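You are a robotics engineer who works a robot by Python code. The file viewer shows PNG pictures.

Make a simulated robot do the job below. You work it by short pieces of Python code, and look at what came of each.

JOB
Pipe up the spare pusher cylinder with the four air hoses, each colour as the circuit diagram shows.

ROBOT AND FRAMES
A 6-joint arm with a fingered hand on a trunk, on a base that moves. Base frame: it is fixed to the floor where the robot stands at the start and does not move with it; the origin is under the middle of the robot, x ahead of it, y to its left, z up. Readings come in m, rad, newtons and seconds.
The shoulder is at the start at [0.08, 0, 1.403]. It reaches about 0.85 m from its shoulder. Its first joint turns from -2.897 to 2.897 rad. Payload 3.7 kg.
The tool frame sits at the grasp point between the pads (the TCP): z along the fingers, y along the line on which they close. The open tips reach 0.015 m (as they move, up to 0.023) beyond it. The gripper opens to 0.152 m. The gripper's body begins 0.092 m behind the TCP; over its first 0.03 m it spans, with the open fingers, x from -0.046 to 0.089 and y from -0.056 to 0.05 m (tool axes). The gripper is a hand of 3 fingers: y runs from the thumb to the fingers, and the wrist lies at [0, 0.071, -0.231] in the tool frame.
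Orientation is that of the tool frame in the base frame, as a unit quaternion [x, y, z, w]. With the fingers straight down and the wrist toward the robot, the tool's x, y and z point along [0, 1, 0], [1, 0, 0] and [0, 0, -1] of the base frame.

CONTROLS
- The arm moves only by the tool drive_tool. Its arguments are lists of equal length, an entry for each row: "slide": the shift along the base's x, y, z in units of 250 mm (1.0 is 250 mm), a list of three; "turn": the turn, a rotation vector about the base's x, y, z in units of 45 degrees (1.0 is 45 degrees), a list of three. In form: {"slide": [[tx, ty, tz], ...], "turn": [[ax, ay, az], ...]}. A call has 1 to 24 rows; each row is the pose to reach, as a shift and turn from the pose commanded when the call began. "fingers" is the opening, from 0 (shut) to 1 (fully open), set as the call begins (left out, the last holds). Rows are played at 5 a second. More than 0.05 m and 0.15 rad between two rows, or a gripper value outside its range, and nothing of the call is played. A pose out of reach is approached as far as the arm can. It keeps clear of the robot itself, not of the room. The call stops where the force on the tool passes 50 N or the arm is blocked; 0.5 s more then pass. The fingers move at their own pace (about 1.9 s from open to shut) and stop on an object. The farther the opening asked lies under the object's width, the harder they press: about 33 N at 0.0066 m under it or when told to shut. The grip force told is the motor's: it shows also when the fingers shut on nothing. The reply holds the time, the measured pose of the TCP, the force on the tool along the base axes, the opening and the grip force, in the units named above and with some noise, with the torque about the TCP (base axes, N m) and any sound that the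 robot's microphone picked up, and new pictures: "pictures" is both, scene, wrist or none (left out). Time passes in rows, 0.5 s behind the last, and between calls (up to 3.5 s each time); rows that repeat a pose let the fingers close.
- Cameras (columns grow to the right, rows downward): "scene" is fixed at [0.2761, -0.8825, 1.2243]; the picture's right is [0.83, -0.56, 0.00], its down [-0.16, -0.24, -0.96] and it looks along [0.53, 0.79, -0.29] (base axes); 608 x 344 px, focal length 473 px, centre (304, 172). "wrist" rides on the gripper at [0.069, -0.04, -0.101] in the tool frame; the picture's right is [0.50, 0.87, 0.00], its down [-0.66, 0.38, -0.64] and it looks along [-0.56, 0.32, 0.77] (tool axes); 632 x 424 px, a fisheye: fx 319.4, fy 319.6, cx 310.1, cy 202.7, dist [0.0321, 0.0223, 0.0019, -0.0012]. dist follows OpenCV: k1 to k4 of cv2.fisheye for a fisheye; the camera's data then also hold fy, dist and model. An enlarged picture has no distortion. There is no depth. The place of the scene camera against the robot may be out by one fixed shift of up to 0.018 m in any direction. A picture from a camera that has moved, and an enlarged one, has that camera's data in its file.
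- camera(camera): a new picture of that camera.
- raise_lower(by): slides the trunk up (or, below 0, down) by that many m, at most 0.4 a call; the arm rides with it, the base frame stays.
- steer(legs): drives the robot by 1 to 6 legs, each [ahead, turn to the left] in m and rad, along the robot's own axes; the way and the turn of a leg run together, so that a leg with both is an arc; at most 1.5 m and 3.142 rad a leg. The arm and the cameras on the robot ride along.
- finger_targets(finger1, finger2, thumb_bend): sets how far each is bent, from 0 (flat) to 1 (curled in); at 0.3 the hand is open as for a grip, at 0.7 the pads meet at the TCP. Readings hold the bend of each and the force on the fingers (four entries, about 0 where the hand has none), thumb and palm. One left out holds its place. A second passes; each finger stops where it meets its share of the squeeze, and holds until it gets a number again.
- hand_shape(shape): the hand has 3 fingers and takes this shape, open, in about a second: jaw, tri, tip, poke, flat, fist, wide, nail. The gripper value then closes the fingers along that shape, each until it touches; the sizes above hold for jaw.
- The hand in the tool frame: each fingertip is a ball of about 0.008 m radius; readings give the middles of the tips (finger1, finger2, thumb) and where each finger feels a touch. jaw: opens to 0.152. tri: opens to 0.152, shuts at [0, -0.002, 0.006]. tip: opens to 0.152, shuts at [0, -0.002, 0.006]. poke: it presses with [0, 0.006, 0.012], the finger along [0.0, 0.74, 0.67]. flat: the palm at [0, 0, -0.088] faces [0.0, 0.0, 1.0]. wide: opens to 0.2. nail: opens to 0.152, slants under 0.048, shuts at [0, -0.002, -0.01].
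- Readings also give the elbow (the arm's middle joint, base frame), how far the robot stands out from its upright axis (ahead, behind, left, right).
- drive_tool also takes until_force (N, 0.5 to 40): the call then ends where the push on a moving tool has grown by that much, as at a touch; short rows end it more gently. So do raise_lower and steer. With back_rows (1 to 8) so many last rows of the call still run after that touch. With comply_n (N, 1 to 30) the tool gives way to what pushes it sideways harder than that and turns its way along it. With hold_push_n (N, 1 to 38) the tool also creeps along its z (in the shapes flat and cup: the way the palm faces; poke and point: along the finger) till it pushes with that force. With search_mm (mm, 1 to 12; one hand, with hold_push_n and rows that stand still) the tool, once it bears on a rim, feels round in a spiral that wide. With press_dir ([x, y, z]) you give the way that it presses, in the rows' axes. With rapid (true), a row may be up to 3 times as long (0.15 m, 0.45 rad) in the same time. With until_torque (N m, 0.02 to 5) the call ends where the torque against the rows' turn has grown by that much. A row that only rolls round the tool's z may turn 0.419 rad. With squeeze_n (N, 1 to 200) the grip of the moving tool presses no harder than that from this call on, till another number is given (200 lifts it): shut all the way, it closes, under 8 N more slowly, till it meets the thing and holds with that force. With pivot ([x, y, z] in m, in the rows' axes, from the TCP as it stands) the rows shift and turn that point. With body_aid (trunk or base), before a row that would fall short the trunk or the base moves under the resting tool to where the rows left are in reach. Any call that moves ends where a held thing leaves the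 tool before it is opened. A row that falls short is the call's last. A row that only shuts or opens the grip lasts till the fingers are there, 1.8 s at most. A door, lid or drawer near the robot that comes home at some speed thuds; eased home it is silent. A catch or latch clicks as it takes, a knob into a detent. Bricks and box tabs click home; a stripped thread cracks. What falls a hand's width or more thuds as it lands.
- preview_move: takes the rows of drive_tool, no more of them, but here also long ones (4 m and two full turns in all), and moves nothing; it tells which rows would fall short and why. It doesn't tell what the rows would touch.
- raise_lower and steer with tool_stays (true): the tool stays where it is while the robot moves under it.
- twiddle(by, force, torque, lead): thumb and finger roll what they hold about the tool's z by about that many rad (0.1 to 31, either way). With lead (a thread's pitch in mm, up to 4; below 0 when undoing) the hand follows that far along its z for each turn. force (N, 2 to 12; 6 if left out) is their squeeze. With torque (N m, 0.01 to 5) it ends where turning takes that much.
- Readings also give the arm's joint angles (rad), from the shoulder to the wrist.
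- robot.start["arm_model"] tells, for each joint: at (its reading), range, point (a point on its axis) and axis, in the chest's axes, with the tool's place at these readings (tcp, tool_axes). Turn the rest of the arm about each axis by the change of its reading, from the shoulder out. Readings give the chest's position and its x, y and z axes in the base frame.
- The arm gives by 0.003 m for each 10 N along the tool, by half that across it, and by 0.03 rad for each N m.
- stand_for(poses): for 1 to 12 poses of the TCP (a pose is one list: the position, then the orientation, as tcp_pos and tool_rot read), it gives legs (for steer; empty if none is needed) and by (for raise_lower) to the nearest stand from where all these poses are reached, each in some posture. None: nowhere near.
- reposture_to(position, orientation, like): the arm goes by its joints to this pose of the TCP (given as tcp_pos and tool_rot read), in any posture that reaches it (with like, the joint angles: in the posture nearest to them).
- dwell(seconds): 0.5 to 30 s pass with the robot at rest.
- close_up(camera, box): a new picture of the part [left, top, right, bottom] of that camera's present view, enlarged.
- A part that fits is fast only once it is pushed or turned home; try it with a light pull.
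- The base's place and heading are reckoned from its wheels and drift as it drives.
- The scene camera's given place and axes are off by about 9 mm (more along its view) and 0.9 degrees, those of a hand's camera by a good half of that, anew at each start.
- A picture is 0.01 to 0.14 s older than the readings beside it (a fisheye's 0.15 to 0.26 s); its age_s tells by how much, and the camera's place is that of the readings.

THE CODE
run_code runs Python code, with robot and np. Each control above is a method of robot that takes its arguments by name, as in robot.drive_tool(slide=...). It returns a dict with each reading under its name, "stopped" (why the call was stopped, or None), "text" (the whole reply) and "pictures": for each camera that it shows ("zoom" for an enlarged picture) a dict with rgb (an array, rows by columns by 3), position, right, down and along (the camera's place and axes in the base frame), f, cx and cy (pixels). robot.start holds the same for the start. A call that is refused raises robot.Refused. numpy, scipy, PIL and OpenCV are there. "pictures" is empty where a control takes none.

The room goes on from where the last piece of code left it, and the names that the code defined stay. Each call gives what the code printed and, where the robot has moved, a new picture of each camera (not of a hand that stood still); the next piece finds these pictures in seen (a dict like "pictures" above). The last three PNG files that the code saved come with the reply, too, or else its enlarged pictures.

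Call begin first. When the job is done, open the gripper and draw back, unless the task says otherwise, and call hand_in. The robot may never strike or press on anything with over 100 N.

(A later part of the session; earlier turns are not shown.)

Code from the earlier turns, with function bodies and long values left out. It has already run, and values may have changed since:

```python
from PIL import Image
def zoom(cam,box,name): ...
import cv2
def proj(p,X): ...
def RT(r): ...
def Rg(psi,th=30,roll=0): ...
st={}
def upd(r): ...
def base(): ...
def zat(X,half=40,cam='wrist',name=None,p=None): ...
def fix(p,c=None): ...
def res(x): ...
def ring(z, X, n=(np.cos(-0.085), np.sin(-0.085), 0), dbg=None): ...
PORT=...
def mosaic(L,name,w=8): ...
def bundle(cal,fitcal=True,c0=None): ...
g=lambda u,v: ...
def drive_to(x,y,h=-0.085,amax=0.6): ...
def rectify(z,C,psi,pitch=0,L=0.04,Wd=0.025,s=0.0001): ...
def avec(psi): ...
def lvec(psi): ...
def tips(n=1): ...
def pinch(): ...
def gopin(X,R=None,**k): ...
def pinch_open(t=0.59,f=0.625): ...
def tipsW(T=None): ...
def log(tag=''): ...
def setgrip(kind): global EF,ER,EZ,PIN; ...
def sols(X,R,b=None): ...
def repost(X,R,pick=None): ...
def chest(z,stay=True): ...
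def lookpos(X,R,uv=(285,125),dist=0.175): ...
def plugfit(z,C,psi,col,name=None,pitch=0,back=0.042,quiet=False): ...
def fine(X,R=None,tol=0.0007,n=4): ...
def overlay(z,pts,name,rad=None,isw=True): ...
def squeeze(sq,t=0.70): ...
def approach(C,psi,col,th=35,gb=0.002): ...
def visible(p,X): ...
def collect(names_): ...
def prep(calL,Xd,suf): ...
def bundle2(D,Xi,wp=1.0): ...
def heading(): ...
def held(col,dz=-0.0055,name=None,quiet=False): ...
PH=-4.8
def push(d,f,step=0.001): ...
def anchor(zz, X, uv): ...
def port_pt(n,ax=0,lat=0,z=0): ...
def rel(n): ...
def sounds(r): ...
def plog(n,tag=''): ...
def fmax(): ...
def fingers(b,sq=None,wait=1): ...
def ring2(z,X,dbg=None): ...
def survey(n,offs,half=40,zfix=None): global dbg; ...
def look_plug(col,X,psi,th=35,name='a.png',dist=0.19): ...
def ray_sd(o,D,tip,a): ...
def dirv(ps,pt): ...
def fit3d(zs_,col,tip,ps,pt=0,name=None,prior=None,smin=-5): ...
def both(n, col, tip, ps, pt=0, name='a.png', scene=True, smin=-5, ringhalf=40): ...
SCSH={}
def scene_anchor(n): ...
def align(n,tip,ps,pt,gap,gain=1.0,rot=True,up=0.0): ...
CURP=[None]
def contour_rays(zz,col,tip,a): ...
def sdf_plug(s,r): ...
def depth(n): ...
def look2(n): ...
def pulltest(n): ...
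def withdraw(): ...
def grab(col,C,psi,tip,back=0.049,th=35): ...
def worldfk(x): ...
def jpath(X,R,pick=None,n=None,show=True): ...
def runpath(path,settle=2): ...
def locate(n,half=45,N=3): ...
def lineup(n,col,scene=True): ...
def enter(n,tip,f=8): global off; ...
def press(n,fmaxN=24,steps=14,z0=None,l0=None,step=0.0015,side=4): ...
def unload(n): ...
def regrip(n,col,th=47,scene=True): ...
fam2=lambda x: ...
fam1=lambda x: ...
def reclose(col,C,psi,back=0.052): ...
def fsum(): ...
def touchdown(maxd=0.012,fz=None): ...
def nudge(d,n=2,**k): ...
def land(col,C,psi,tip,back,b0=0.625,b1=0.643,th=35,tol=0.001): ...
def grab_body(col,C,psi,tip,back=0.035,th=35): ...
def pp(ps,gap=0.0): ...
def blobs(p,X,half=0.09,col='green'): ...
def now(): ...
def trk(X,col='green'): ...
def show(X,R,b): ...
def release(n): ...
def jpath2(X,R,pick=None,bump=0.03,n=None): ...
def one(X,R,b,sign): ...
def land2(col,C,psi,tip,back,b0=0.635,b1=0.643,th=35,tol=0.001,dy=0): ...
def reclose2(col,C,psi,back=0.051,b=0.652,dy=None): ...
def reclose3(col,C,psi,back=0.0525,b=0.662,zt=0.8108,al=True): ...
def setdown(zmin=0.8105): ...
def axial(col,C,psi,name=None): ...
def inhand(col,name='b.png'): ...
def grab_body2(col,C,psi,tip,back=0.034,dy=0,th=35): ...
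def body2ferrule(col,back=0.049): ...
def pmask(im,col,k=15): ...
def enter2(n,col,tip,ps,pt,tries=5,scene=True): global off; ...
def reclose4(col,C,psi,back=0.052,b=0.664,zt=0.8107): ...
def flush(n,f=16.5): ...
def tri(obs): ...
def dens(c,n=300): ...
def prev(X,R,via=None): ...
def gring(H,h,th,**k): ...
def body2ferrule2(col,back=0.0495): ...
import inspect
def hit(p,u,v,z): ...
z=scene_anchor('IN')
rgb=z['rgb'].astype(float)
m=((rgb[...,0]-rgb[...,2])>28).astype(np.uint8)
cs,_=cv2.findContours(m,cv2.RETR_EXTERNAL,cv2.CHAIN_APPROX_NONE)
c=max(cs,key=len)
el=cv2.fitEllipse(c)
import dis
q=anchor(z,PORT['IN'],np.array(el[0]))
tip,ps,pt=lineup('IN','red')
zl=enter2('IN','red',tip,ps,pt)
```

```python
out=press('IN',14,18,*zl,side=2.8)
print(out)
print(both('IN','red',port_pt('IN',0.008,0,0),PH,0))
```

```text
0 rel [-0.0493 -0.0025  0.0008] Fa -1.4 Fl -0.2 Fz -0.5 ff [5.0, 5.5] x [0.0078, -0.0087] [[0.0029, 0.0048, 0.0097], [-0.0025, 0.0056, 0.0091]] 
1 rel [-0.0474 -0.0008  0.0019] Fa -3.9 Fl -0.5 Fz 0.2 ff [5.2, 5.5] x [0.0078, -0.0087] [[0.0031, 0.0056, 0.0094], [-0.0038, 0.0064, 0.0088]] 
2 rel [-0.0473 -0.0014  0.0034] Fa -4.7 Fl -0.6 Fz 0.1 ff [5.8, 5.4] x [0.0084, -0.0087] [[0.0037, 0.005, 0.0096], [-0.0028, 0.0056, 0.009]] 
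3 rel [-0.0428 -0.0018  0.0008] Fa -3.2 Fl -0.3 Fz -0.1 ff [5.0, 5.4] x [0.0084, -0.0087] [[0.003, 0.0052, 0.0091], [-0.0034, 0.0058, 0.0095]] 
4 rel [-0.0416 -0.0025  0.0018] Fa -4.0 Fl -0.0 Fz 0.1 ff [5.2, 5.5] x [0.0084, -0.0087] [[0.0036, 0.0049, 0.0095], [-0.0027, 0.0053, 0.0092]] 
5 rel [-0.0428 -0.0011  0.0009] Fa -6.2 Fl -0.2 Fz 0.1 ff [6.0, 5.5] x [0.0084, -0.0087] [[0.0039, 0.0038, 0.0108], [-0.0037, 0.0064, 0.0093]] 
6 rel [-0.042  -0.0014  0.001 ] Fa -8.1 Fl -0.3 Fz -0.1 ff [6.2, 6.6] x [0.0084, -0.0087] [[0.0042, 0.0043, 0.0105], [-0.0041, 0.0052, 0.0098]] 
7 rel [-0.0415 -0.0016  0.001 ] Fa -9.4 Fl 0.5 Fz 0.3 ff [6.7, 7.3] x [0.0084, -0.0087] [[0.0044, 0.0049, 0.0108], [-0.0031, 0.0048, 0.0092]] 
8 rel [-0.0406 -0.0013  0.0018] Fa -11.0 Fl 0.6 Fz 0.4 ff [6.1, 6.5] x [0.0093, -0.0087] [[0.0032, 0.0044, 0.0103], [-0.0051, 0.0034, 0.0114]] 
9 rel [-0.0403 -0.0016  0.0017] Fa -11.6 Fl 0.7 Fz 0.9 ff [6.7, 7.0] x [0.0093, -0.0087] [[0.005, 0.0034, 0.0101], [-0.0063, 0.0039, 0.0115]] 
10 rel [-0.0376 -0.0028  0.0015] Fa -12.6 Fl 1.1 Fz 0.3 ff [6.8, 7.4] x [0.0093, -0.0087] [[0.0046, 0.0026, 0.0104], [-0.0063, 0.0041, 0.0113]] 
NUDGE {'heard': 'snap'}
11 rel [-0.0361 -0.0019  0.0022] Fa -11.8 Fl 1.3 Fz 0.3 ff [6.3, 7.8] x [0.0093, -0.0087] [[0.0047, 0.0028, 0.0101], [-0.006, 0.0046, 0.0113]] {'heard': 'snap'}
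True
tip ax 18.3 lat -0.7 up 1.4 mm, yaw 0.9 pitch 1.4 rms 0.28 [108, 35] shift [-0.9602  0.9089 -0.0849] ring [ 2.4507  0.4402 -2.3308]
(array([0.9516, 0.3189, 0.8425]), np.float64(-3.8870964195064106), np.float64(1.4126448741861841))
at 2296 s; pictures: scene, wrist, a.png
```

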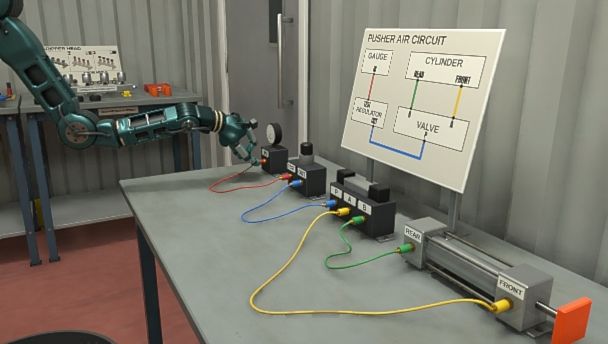

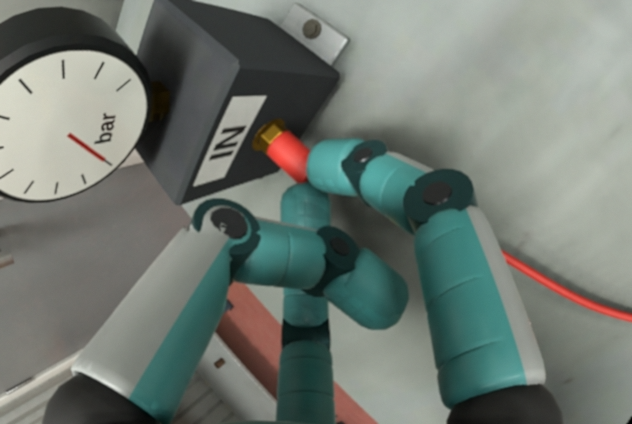

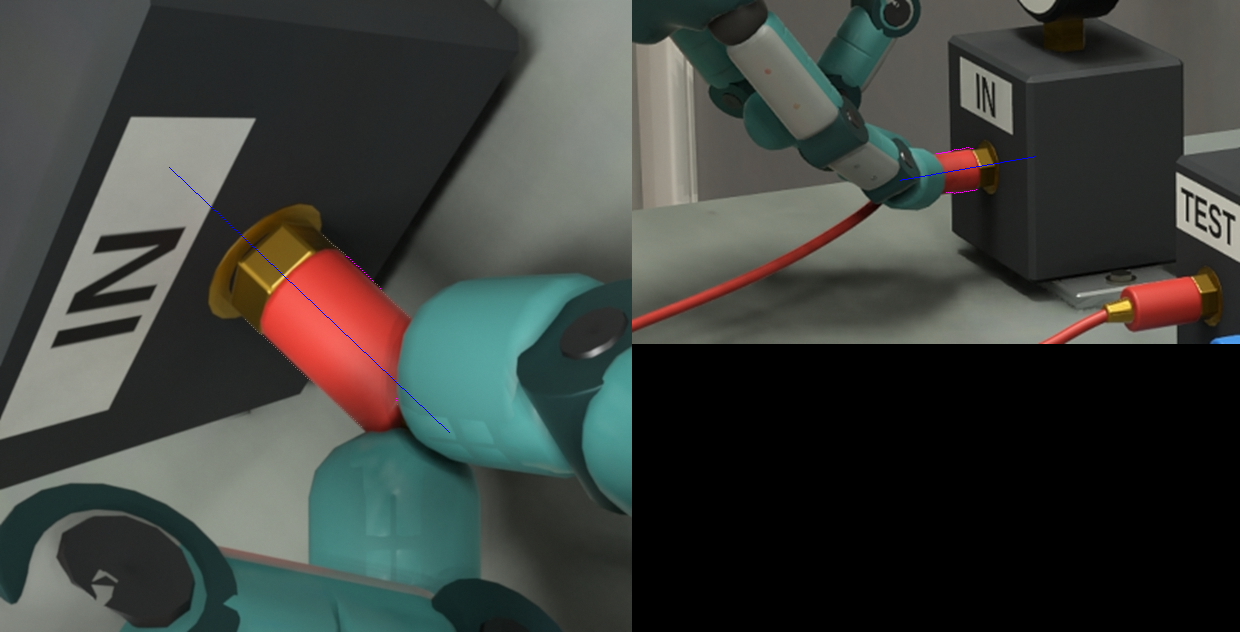

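```python
flush('IN',15)
pulltest('IN')
release('IN')
print(pinch(), heading())
p=zat(port_pt('IN',-0.015,0,0),45,name='c.png')
z=zoom('scene',[250,145,320,195],'a.png')
```

```text
more rel [-0.0356 -0.0019  0.0019] Fa -12.5 Fl 1.2 Fz 1.3 ff [6.9, 8.2] x [0.0093, -0.0087] [[0.0045, 0.0027, 0.01], [-0.006, 0.0037, 0.0122]] 
more rel [-0.0355 -0.0004  0.0013] Fa -15.0 Fl 1.3 Fz 0.6 ff [8.2, 8.9] x [0.0093, -0.0087] [[0.0054, 0.0028, 0.01], [-0.0056, 0.0036, 0.0122]] 
more rel [-0.0352 -0.0002  0.0013] Fa -18.2 Fl 0.8 Fz 1.5 ff [9.9, 9.5] x [0.0093, -0.0087] [[0.0064, 0.0023, 0.0094], [-0.0055, 0.0039, 0.0124]] 
pull rel [-0.0352 -0.0003  0.0014] Fa -15.6 Fl 2.0 Fz 2.0 ff [8.1, 8.7] x [0.0093, -0.0087] [[0.0053, 0.0017, 0.0098], [-0.0064, 0.0043, 0.0112]] 
pull rel [-0.0355 -0.0002  0.0014] Fa -13.7 Fl 2.4 Fz 1.9 ff [7.4, 8.1] x [0.0093, -0.0087] [[0.0054, 0.0019, 0.0096], [-0.0055, 0.004, 0.0104]] 
pull rel [-0.0358 -0.0001  0.0016] Fa -9.4 Fl 1.9 Fz 1.2 ff [5.4, 6.4] x [0.0093, -0.0087] [[0.0047, 0.0024, 0.0103], [-0.0058, 0.0037, 0.0121]] 
pull rel [-0.0351 -0.0002  0.0024] Fa -4.3 Fl 1.4 Fz 1.1 ff [3.8, 4.6] x [0.0088, -0.0087] [[0.0059, 0.0032, 0.0112], [-0.0054, 0.0037, 0.0127]] 
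pull rel [-0.036  -0.0012  0.0013] Fa -0.5 Fl 2.2 Fz 1.1 ff [2.9, 4.3] x [0.0088, -0.0084] [[0.0046, 0.0048, 0.0098], [-0.0049, 0.0045, 0.012]] 
pull rel [-0.0377 -0.0015  0.002 ] Fa 1.6 Fl 1.7 Fz 0.8 ff [1.6, 3.6] x [0.0082, -0.0078] [[0.003, 0.0059, 0.01], [-0.0037, 0.0049, 0.0113]] 
pull rel [-0.0403 -0.0019  0.0028] Fa 2.0 Fl 1.9 Fz 1.3 ff [1.2, 4.5] x [0.0084, -0.0068] [[0.0023, 0.0055, 0.0102], [-0.0036, 0.0075, 0.0118]] 
 pin [0.8554 0.3269 0.9021] F [0.07, 0.52, 0.12] f1 [0.0216 0.0135 0.0057] f2 [-0.0223  0.0129  0.0062] th [-0.0006  0.0298 -0.0407] ff [0.0, 0.1] 0.1 Wz [0.8989 0.8989 0.9254] 
[0.8554 0.3269 0.9021] -3.767784948012515
at 2314 s; pictures: scene, wrist, c.png, a.png
```

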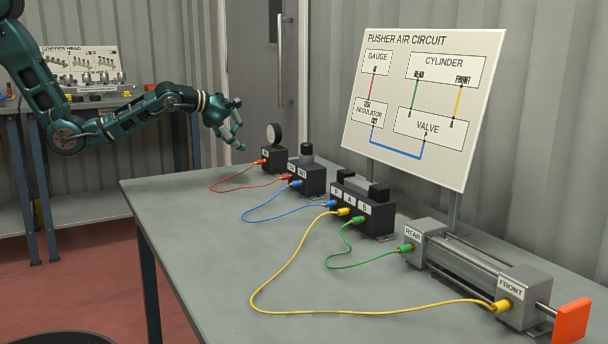

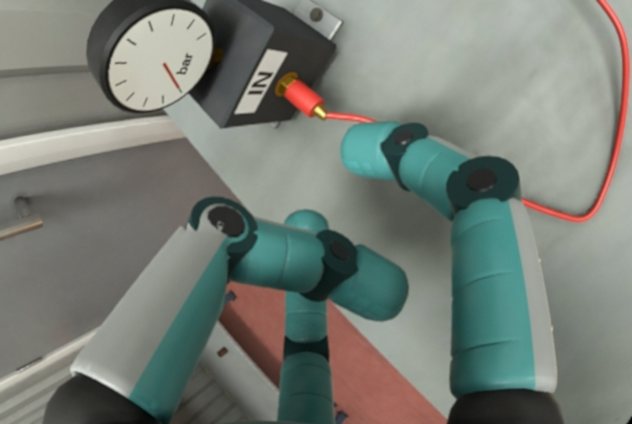

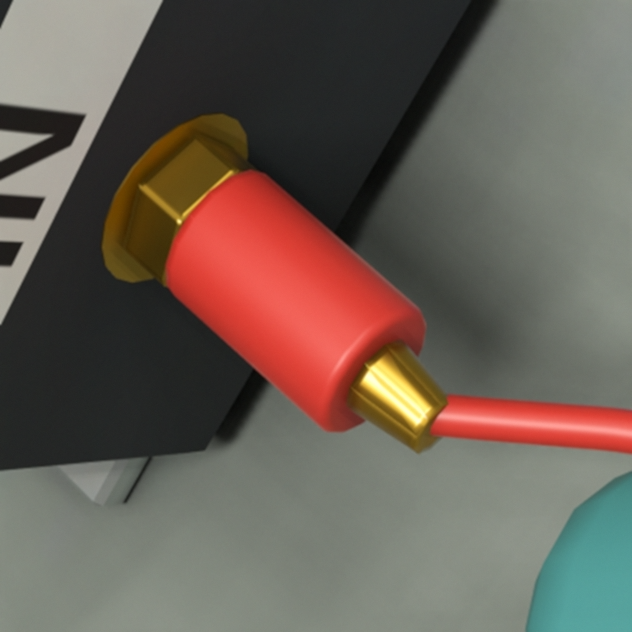

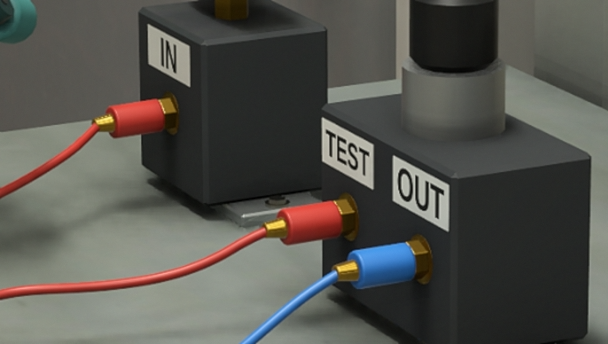

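```python
def zz(box):
    r=robot.close_up(camera='scene',box=box); return r['pictures']['zoom']['rgb']
a=zz([315,190,385,230]); b=zz([385,228,435,256]); c=zz([480,288,530,316]); d=zz([335,25,510,195])
print(a.shape,b.shape,c.shape,d.shape)
Image.fromarray(a).resize((1216,688)).save('a.png')
Image.fromarray(np.hstack([b[:340,:600],c[:340,:600]])).save('b.png')
Image.fromarray(d).resize((d.shape[1]*2,d.shape[0]*2)).save('c.png')
```

```text
(344, 608, 3) (344, 608, 3) (344, 608, 3) (344, 608, 3)
at 2314 s; pictures: a.png, b.png, c.png
```

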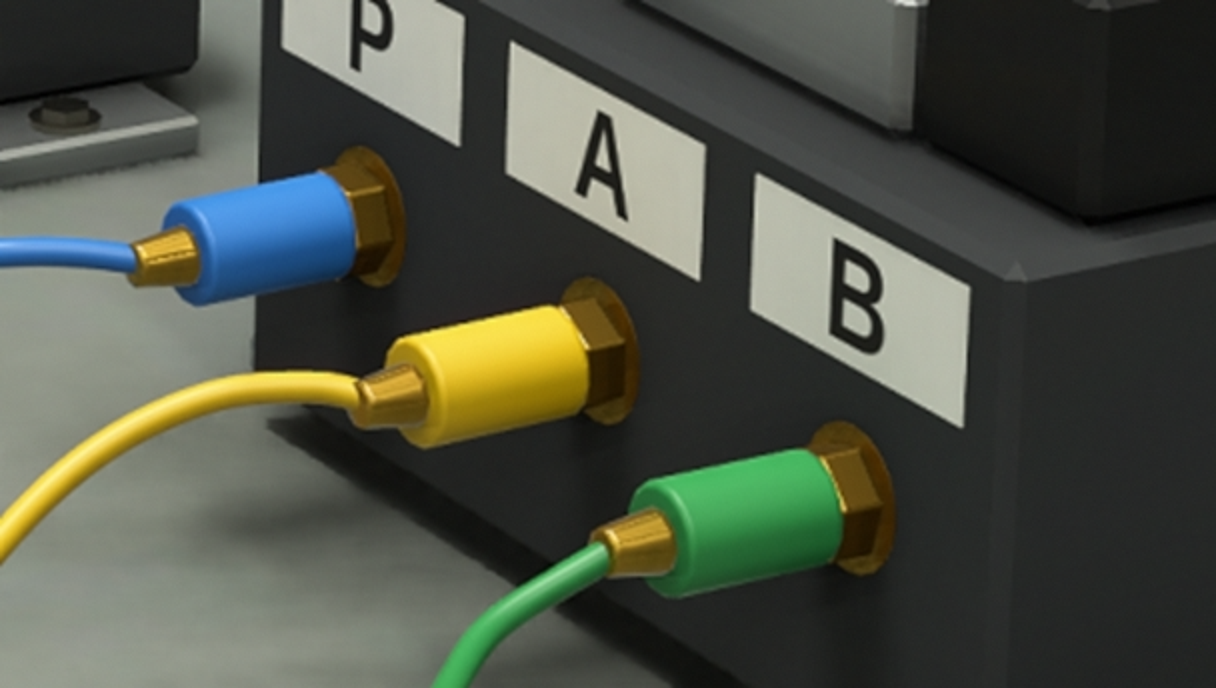

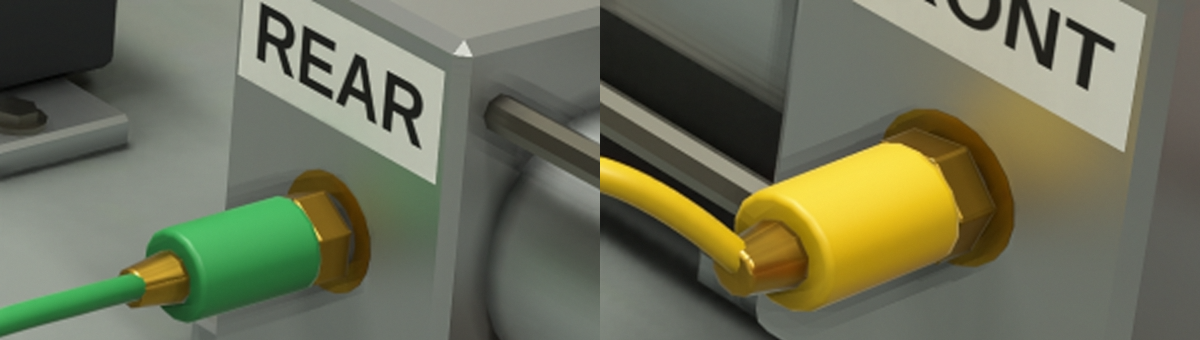

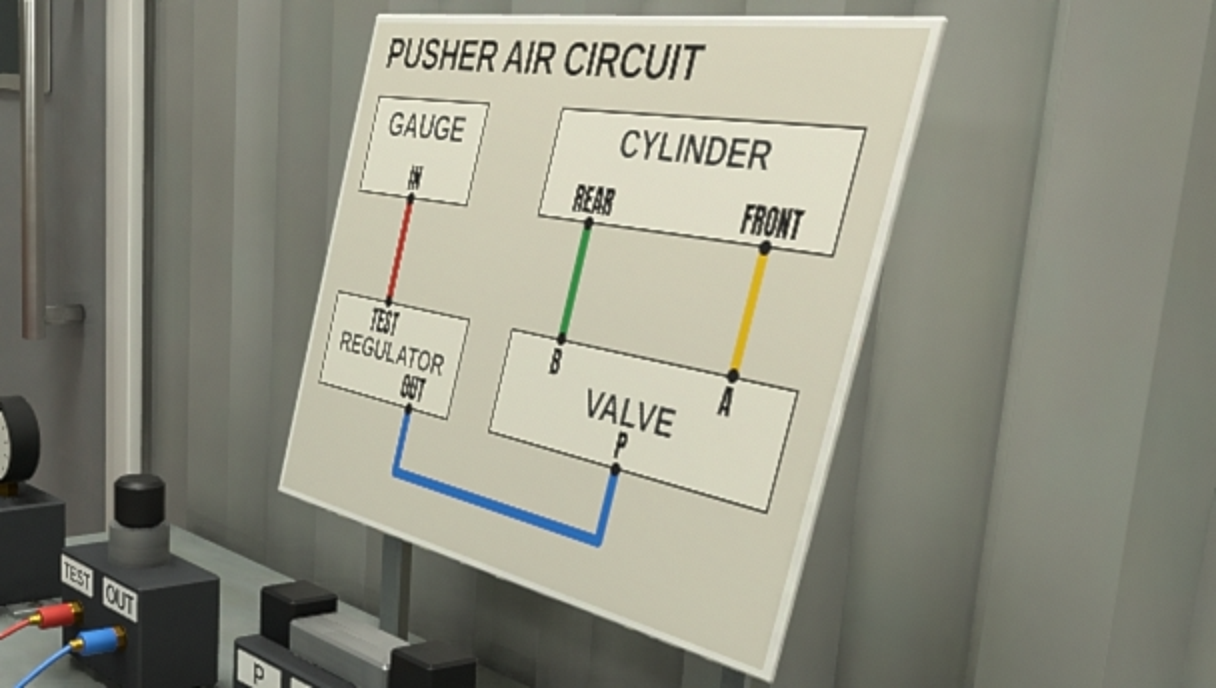

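```python
print(PORT['REAR'], PORT['B'])
gopin(np.array([0.80,0.33,0.93]),Rg(PH,38),step=0.015,astep=0.05,settle=1)
chest(1.45,False)
print(pinch())
for b in [(0.20,-0.10,-0.085,1.28),(0.20,-0.15,-0.085,1.28),(0.19,-0.2,-0.085,1.28),(0.2,-0.05,-0.085,1.28)]:
    print(b, show(port_pt('REAR',-0.04,0,0),Rg(PH,46),b), show(port_pt('REAR',-0.10,0,0.035),Rg(PH,40),b))
```

```text
[ 0.8774 -0.3371  0.8399] [ 0.889  -0.1905  0.8416]
[0.7992 0.3291 1.0961]
(0.2, -0.1, -0.085, 1.28) [[0.46, 0.32, 1.35, 1.22, -0.49, 1.93], [0.46, 0.32, 1.35, -1.92, 0.49, -1.21]] [[0.51, 0.22, 1.72, 0.8, -0.74, 2.39], [0.51, 0.22, 1.72, -2.34, 0.74, -0.75]]
(0.2, -0.15, -0.085, 1.28) [[0.35, 0.25, 1.46, 1.04, -0.4, 2.11], [0.35, 0.25, 1.46, -2.1, 0.4, -1.03]] [[0.39, 0.14, 1.82, 0.64, -0.69, 2.55], [0.39, 0.14, 1.82, -2.51, 0.69, -0.59]]
(0.19, -0.2, -0.085, 1.28) [[0.21, 0.22, 1.5, 0.78, -0.31, 2.37], [0.21, 0.22, 1.5, -2.37, 0.31, -0.77]] [[0.24, 0.11, 1.86, 0.42, -0.63, 2.75], [0.24, 0.11, 1.86, -2.73, 0.63, -0.39]]
(0.2, -0.05, -0.085, 1.28) [[0.56, 0.41, 1.2, 1.37, -0.57, 1.77], [0.56, 0.42, 1.2, -1.78, 0.57, -1.37]] [[0.62, 0.3, 1.6, 0.94, -0.79, 2.26], [0.62, 0.3, 1.6, -2.21, 0.79, -0.88]]
at 2318 s; pictures: scene, wrist
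```

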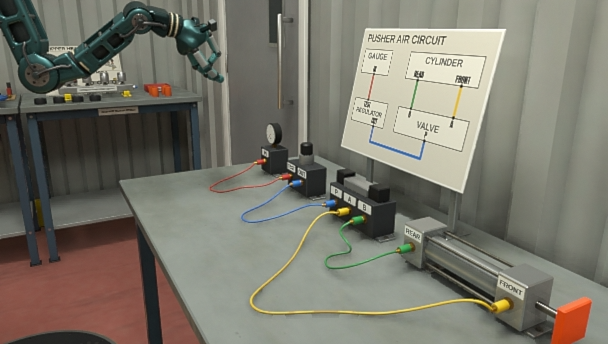

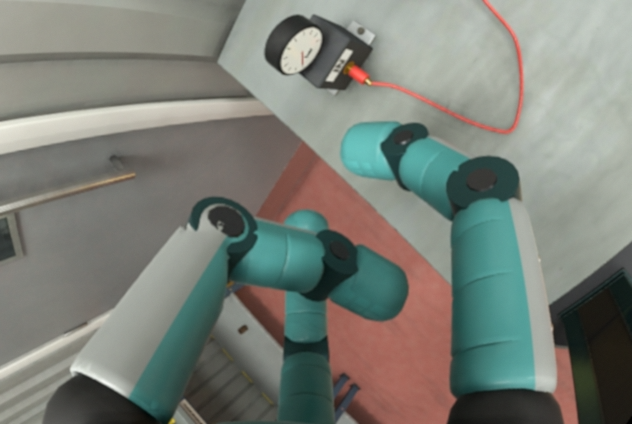

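```python
for x,y in [(0.205,0.27),(0.19,0.07),(0.185,-0.12)]:
    drive_to(x,y)
    print(base(), st['r']['stopped'])
    if st['r']['stopped']: break
print(pinch())
```

```text
[[0.0, 0.606], [-0.192, 0.0], [0.0, -1.2], [0.172, 0.0], [0.0, 0.6]]
(0.202, 0.2634, -0.108, 1.4473) None
[[0.0, 0.623], [-0.169, 0.0], [0.0, -1.2], [0.174, 0.0], [0.0, 0.6]]
(0.1898, 0.0784, -0.105, 1.447) None
[[0.0, 0.62], [-0.168, 0.0], [0.0, -1.2], [0.183, 0.0], [0.0, 0.6]]
(0.1862, -0.1242, -0.098, 1.4474) None
[ 0.7433 -0.2703  1.0963]
at 2345 s; pictures: scene, wrist
```

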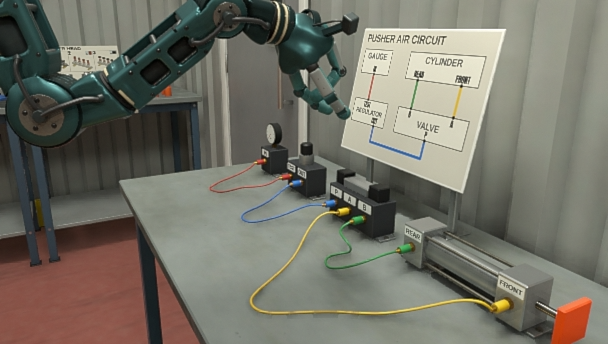

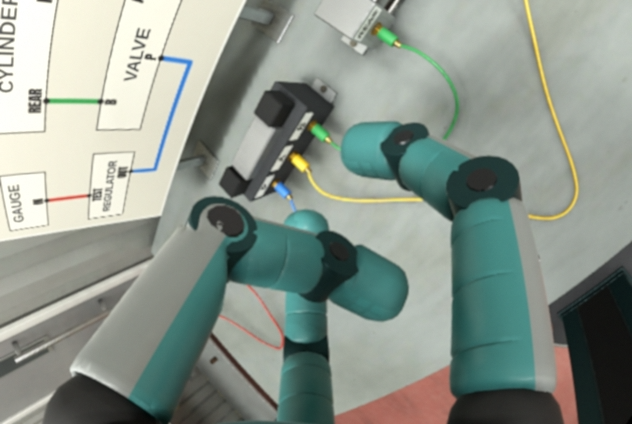

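```python
chest(1.28,False)
gopin(port_pt('REAR',-0.085,0,0.055),Rg(PH,46),step=0.015,astep=0.05,settle=2)
print(pinch(), st['r']['joint angles'])
p=zat(port_pt('REAR',-0.015,0,0),60,name='c.png')
pc=p
print(proj(fix(p),PORT['REAR']))
```

```text
[ 0.7926 -0.3287  0.8943] [0.41, 0.215, 0.0, 1.717, 0.815, -0.6, 2.389]
[220.1104 254.9624]
at 2350 s; pictures: scene, wrist, c.png
```

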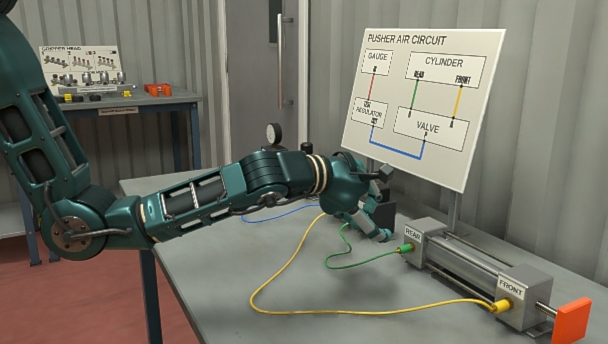

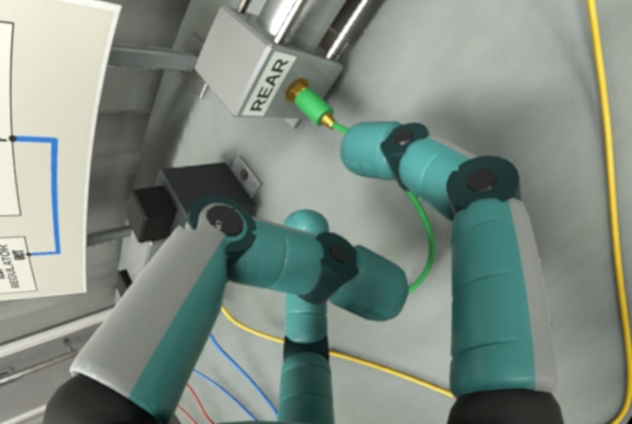

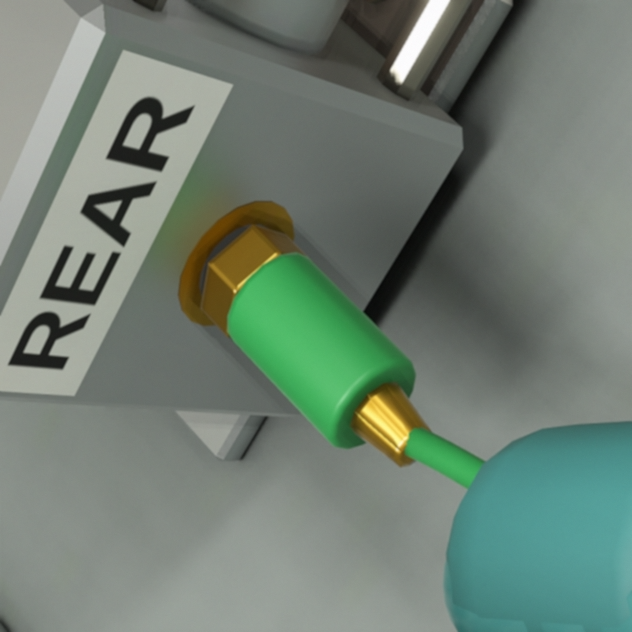

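```python
old=PORT['REAR'].copy()
PORT['REAR']=hit(fix(pc),237,263,0.841); print(old,PORT['REAR'])
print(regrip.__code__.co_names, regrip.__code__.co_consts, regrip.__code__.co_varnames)
import linecache
fn=regrip.__code__.co_filename; print(fn); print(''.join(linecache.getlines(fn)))
```

```text
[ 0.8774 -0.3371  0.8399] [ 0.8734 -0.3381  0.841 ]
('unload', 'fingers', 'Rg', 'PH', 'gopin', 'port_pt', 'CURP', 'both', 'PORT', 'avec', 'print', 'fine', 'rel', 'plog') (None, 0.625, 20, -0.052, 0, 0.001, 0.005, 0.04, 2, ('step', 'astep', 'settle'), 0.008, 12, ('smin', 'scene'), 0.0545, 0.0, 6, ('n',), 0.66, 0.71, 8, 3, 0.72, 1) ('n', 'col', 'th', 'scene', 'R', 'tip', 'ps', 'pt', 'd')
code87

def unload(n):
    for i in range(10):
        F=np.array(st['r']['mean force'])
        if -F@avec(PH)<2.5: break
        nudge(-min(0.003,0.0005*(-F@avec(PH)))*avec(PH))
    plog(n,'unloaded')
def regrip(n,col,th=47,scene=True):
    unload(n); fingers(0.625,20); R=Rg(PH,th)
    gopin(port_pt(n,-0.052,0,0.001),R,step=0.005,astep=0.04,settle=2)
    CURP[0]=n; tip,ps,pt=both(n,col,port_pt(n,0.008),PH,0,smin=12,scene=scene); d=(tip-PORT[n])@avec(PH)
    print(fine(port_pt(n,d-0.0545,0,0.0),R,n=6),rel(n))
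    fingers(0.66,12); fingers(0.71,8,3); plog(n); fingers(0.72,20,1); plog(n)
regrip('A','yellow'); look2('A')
at 2350 s; pictures: none, as the robot has not moved
```

```python
R=Rg(PH,46)
gopin(port_pt('REAR',-0.055,0,0.025),R,step=0.008,astep=0.04,settle=2)
CURP[0]='REAR'
print(both('REAR','green',port_pt('REAR',0.015),PH,0,smin=16,scene=False))
log('above')
```

```text
tip ax 14.1 lat -0.3 up -0.6 mm, yaw -1.2 pitch 0.9 rms 0.13 [139] shift [ 1.8698 -2.2075  0.4864] ring [  6.6883   7.0365 -11.4694]
(array([ 0.8874, -0.3397,  0.8404]), np.float64(-5.986818866454918), np.float64(0.9414587804526278))
above pin [ 0.8179 -0.3337  0.8679] F [0.51, -0.29, -0.2] f1 [0.0216 0.0135 0.0057] f2 [-0.0223  0.0129  0.0062] th [ 0.0006  0.0306 -0.0397] ff [0.0, 0.0] 0.1 Wz [0.8644 0.8644 0.8838]
at 2352 s; pictures: scene, wrist, a.png
```

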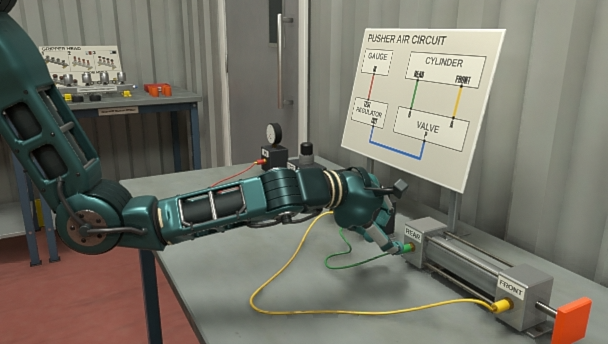

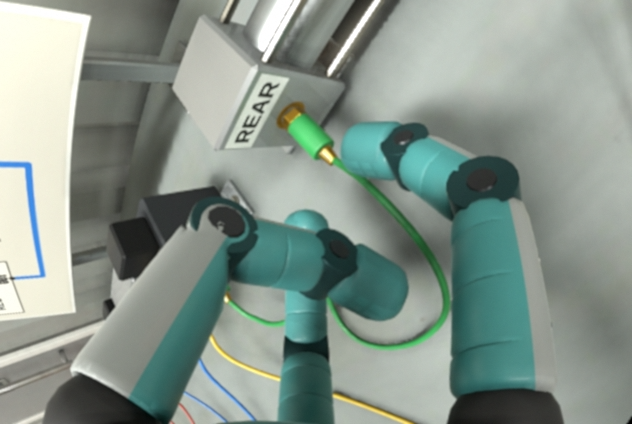

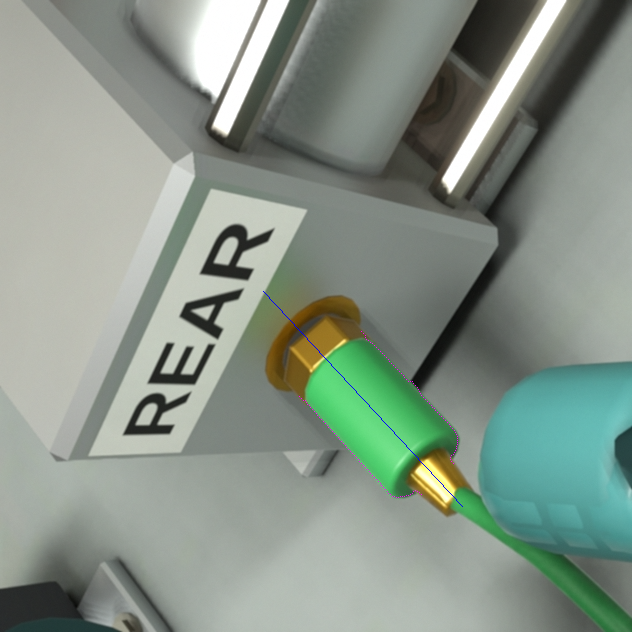

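```python
gopin(port_pt('REAR',-0.053,0.001,0.001),R,step=0.005,astep=0.04,settle=2)
log('level')
for i in range(3):
    o=both('REAR','green',port_pt('REAR',0.015),PH,0,smin=16,scene=False)
z=zoom('scene',[360,215,435,270],'b.png')
```

```text
level pin [ 0.8218 -0.3332  0.8401] F [0.01, 0.14, 0.27] f1 [0.0216 0.0135 0.0057] f2 [-0.0223  0.0129  0.0062] th [ 0.0006  0.0306 -0.0397] ff [0.1, 0.0] 0.0 Wz [0.8363 0.8368 0.8555] 
tip ax 14.1 lat -0.5 up 0.8 mm, yaw -1.8 pitch 2.3 rms 0.12 [156] shift [ 0.5412 -1.0018 -0.0381] ring [ 2.2928  2.6457 -2.9294]
tip ax 14.1 lat 0.7 up -1.2 mm, yaw 0.4 pitch -1.2 rms 0.12 [156] shift [ 0.5566 -1.0168 -0.032 ] ring [ 1.9871  2.493  -2.6321]
tip ax 14.0 lat 0.3 up -0.6 mm, yaw -0.3 pitch 0.0 rms 0.13 [158] shift [ 0.4434 -0.9873 -0.123 ] ring [ 3.8489  3.4742 -4.3636]
at 2354 s; pictures: scene, wrist, a.png, b.png
```

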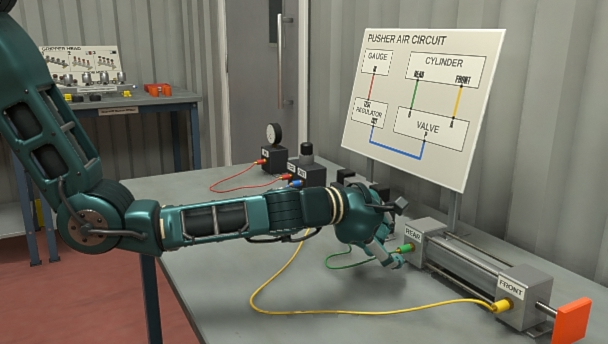

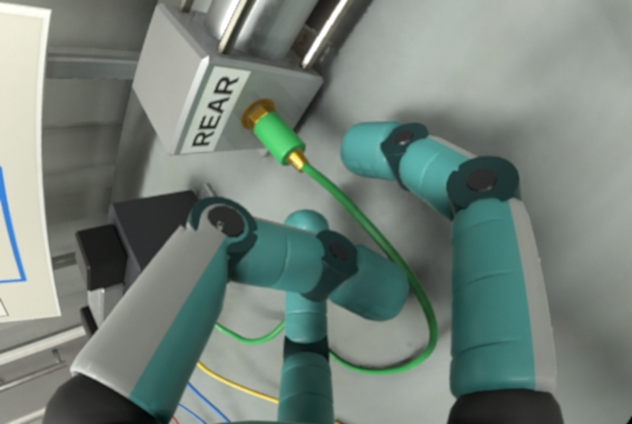

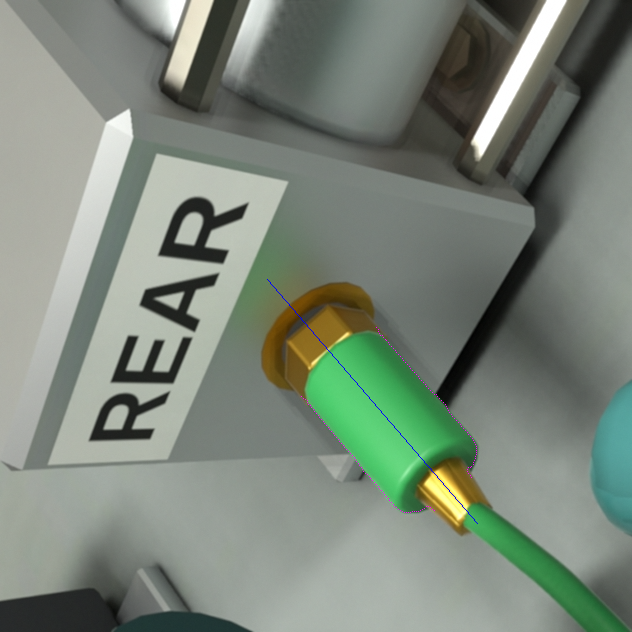

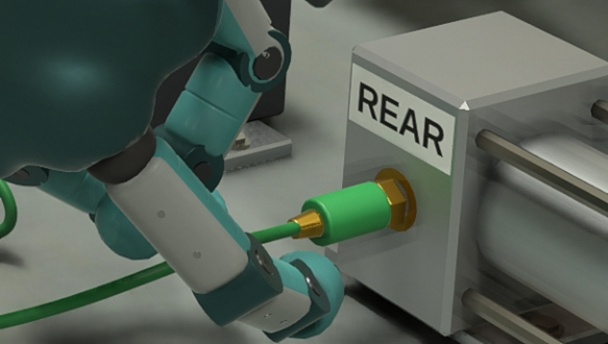

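```python
PORT['REAR']=PORT['REAR']+np.array([-0.0005,0.001,0])
print(fine(port_pt('REAR',0.0141-0.0545,0,0.0),R,n=6),rel('REAR'))
fingers(0.66,12); fingers(0.71,8,3); plog('REAR'); fingers(0.72,20,1); plog('REAR')
look2('REAR')
```

```text
[-0.0006  0.0005  0.0002] [-0.0398 -0.0005 -0.0002]
 rel [-0.0395 -0.0008 -0.0007] Fa -1.0 Fl 0.7 Fz -0.1 ff [2.0, 3.5] x [0.0084, -0.0101] [[0.0034, 0.0063, 0.0094], [-0.0036, 0.0066, 0.0082]] 
 rel [-0.0398 -0.0007 -0.0006] Fa -2.0 Fl 0.6 Fz -0.1 ff [5.4, 7.7] x [0.008, -0.0097] [[0.0027, 0.0053, 0.0086], [-0.0042, 0.0064, 0.0073]]
at 2364 s; pictures: scene, wrist, b.png, c.png
```

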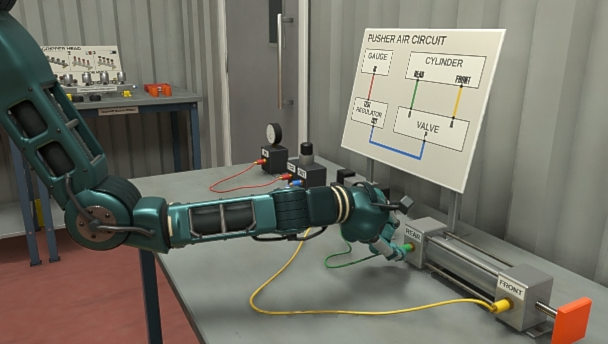

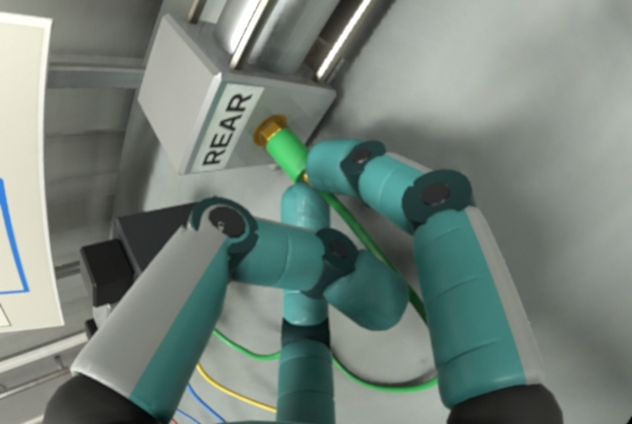

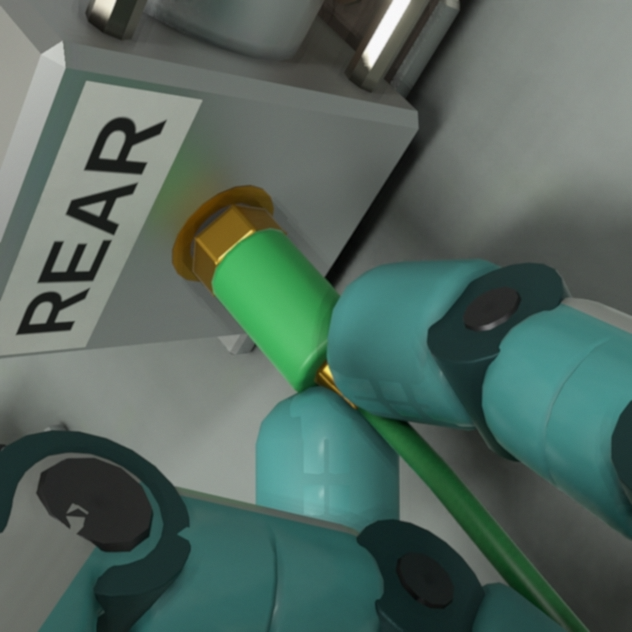

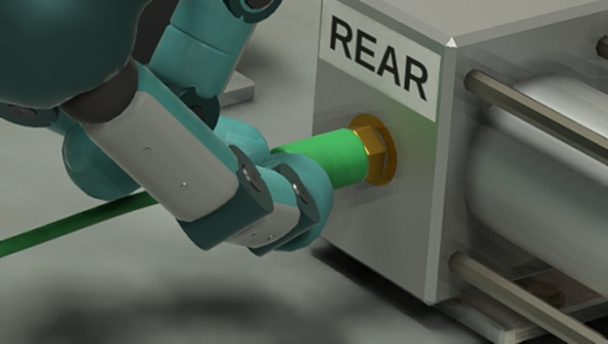

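```python
out=press('REAR',16.5,12,z0=0,l0=0)
print(out)
look2('REAR')
```

```text
0 rel [-0.0383  0.0005 -0.0005] Fa -4.4 Fl -0.3 Fz 0.2 ff [6.6, 7.4] x [0.008, -0.0097] [[0.003, 0.0054, 0.0069], [-0.0047, 0.0066, 0.0084]] 
1 rel [-0.0381  0.0004 -0.0005] Fa -5.7 Fl -0.1 Fz -0.0 ff [6.5, 8.2] x [0.008, -0.0097] [[0.0027, 0.0053, 0.0077], [-0.0035, 0.0059, 0.0082]] 
2 rel [-0.0392 -0.      0.0005] Fa -7.7 Fl -0.2 Fz 0.3 ff [7.3, 8.5] x [0.008, -0.0097] [[0.0027, 0.0054, 0.0079], [-0.0039, 0.0066, 0.0084]] 
3 rel [-0.0386 -0.0004  0.0003] Fa -9.3 Fl 0.2 Fz 0.6 ff [7.8, 8.9] x [0.008, -0.0097] [[0.0024, 0.0056, 0.0085], [-0.0042, 0.006, 0.0088]] 
4 rel [-0.0378  0.0008 -0.0011] Fa -10.1 Fl -0.5 Fz -0.0 ff [7.9, 7.9] x [0.0092, -0.0089] [[0.0044, 0.0052, 0.008], [-0.0041, 0.0057, 0.0083]] 
5 rel [-0.0366 -0.     -0.0018] Fa -11.9 Fl 0.7 Fz 0.1 ff [8.5, 10.9] x [0.0095, -0.0089] [[0.0049, 0.0045, 0.0077], [-0.0037, 0.0057, 0.0082]] 
6 rel [-0.0363 -0.0001 -0.0018] Fa -14.8 Fl 1.0 Fz -0.9 ff [9.1, 11.6] x [0.0095, -0.0089] [[0.004, 0.0046, 0.0088], [-0.0058, 0.005, 0.0081]] 
7 rel [-0.0362  0.     -0.0017] Fa -15.7 Fl -0.2 Fz -0.9 ff [9.9, 11.5] x [0.0095, -0.0089] [[0.0048, 0.0038, 0.0091], [-0.0044, 0.004, 0.0091]] 
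8 rel [-0.0352 -0.0004 -0.0016] Fa -17.6 Fl -0.1 Fz -1.0 ff [10.6, 10.9] x [0.0095, -0.0089] [[0.0055, 0.0045, 0.0084], [-0.0051, 0.004, 0.0083]] 
False
at 2373 s; pictures: scene, wrist, b.png, c.png
```

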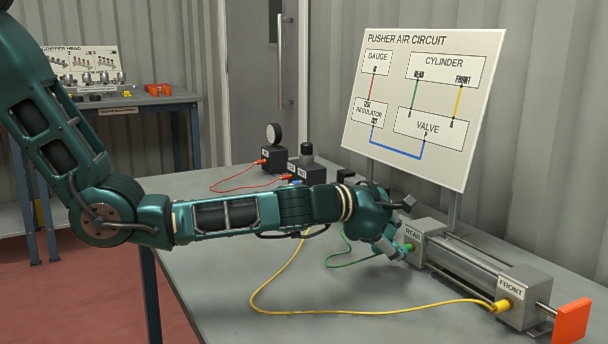

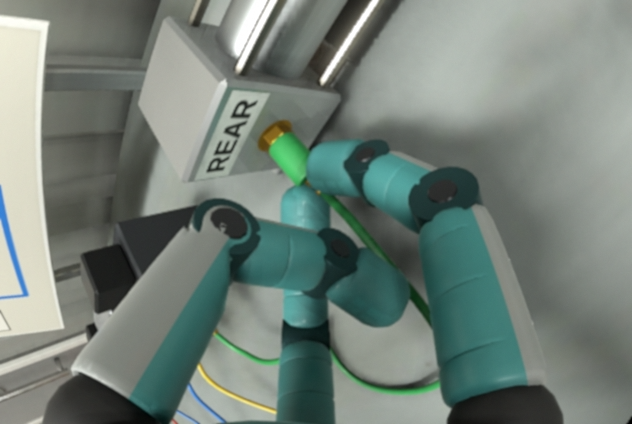

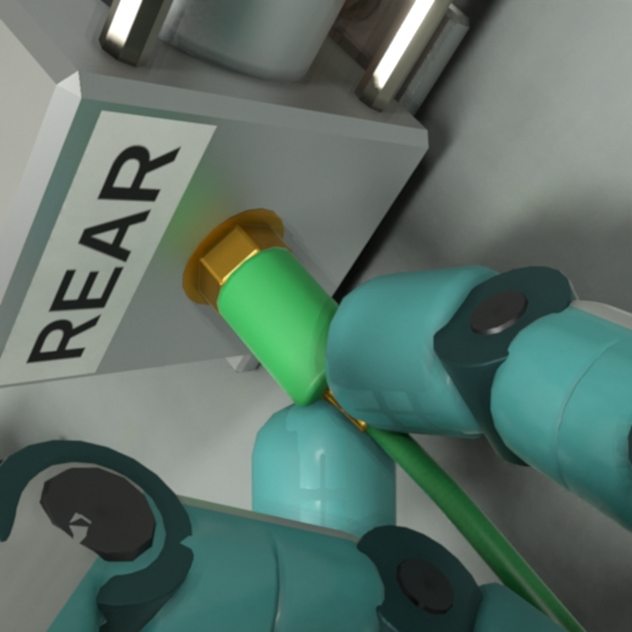

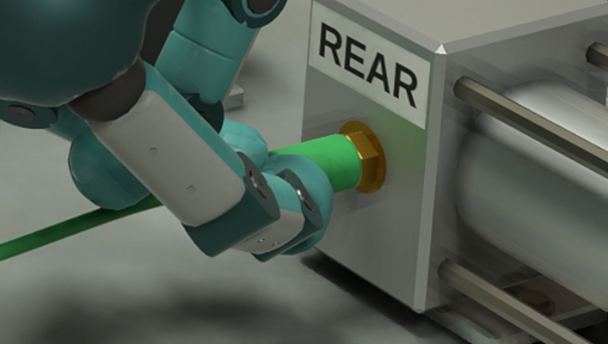

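```python
pulltest('REAR')
release('REAR')
p=zat(port_pt('REAR',-0.015,0,0),45,name='c.png')
Image.fromarray(zz([385,228,435,256])).save('b.png')
```

```text
pull rel [-0.0353 -0.0003 -0.0015] Fa -14.9 Fl -1.2 Fz -0.8 ff [10.6, 9.9] x [0.0095, -0.0089] [[0.0048, 0.005, 0.0101], [-0.0045, 0.0041, 0.0091]] 
pull rel [-0.0356 -0.0004 -0.0013] Fa -11.4 Fl -0.6 Fz -1.8 ff [8.7, 9.2] x [0.0095, -0.0089] [[0.0047, 0.0052, 0.0103], [-0.005, 0.0055, 0.0083]] 
pull rel [-0.0363  0.0006  0.0003] Fa -8.2 Fl -0.5 Fz -2.3 ff [7.8, 8.4] x [0.0095, -0.0089] [[0.0052, 0.0041, 0.0103], [-0.0052, 0.0047, 0.0081]] 
pull rel [-0.0365  0.0007  0.0005] Fa -6.0 Fl 0.3 Fz -1.9 ff [6.9, 7.8] x [0.0095, -0.0089] [[0.0046, 0.0054, 0.0098], [-0.0047, 0.0054, 0.0078]] 
pull rel [-0.0373  0.0011  0.0003] Fa -2.3 Fl 0.3 Fz -2.0 ff [4.4, 5.0] x [0.0092, -0.0089] [[0.0036, 0.0058, 0.0081], [-0.0035, 0.0055, 0.0074]] 
pull rel [-0.039   0.0007  0.0024] Fa -0.7 Fl 0.9 Fz -1.9 ff [3.2, 5.2] x [0.0097, -0.008] [[0.0037, 0.0053, 0.0096], [-0.005, 0.0045, 0.0119]] 
pull rel [-0.0386  0.001   0.0026] Fa 3.4 Fl 0.4 Fz -0.8 ff [3.2, 4.7] x [0.0096, -0.0066] [[0.0028, 0.0063, 0.0092], [-0.0033, 0.0046, 0.011]] 
 pin [ 0.7937 -0.3298  0.9025] F [-0.42, 0.5, 0.48] f1 [0.0208 0.013  0.0058] f2 [-0.0215  0.0116  0.0062] th [ 0.0002  0.029  -0.041 ] ff [0.0, 0.0] 0.0 Wz [0.8991 0.9    0.9202]
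at 2386 s; pictures: scene, wrist, c.png, b.png
```

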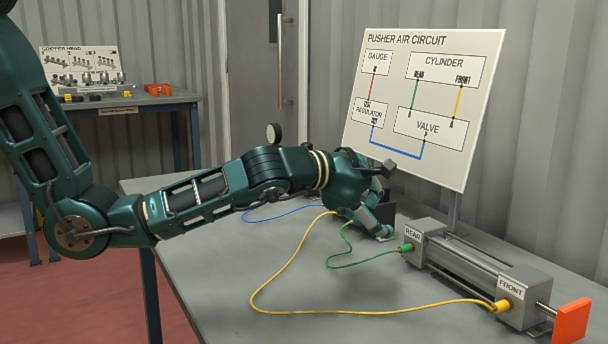

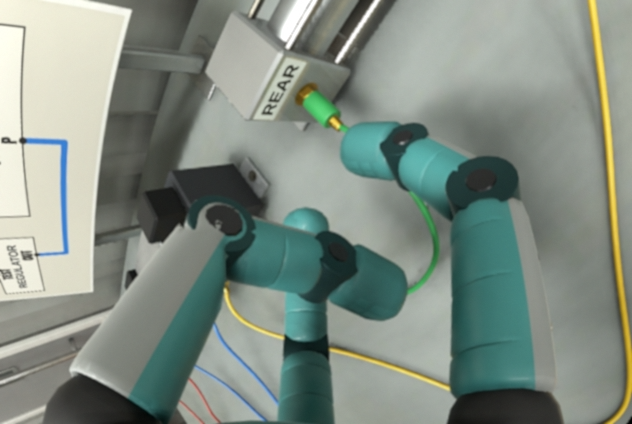

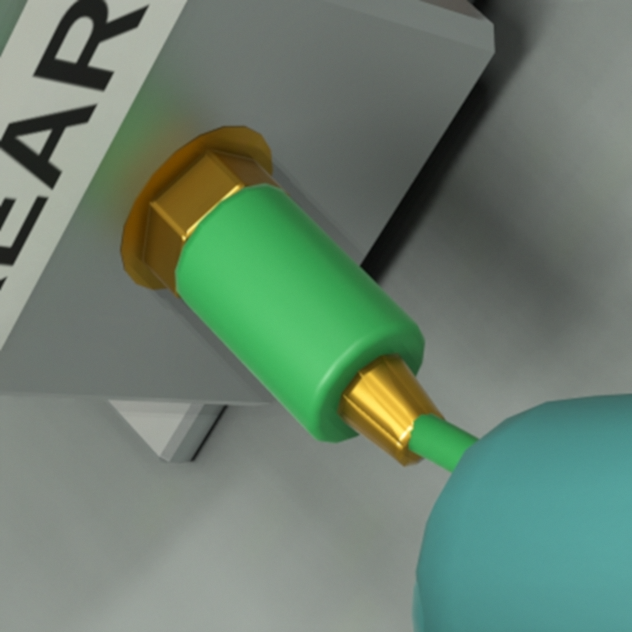

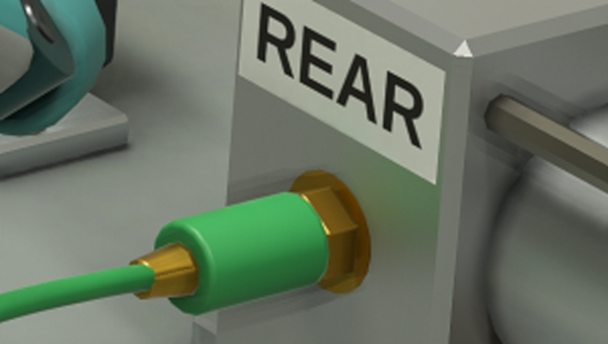

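```python
gopin(np.array([0.75,-0.31,0.93]),Rg(PH,42),step=0.015,astep=0.05,settle=1)
chest(1.45,False)
r=robot.hand_shape(shape='jaw'); upd(r)
r=robot.steer(legs=[[-0.2,0.0]]); upd(r); print(r['stopped'], base(), r['tcp_pos'], r['opening'])
r=robot.dwell(seconds=5)
a=zz([250,145,320,195]); b=zz([315,190,385,230]); c=zz([385,228,435,256]); d=zz([480,288,530,316])
Image.fromarray(np.vstack([np.hstack([a,b]),np.hstack([c,d])])).save('a.png')
Image.fromarray(zz([190,120,608,344])).resize((1216,688)).save('b.png')
```

```text
None (-0.0152, -0.0999, -0.105, 1.4477) [0.5555, -0.2886, 1.1117] 0.1511
at 2398 s; pictures: scene, wrist, a.png, b.png
```

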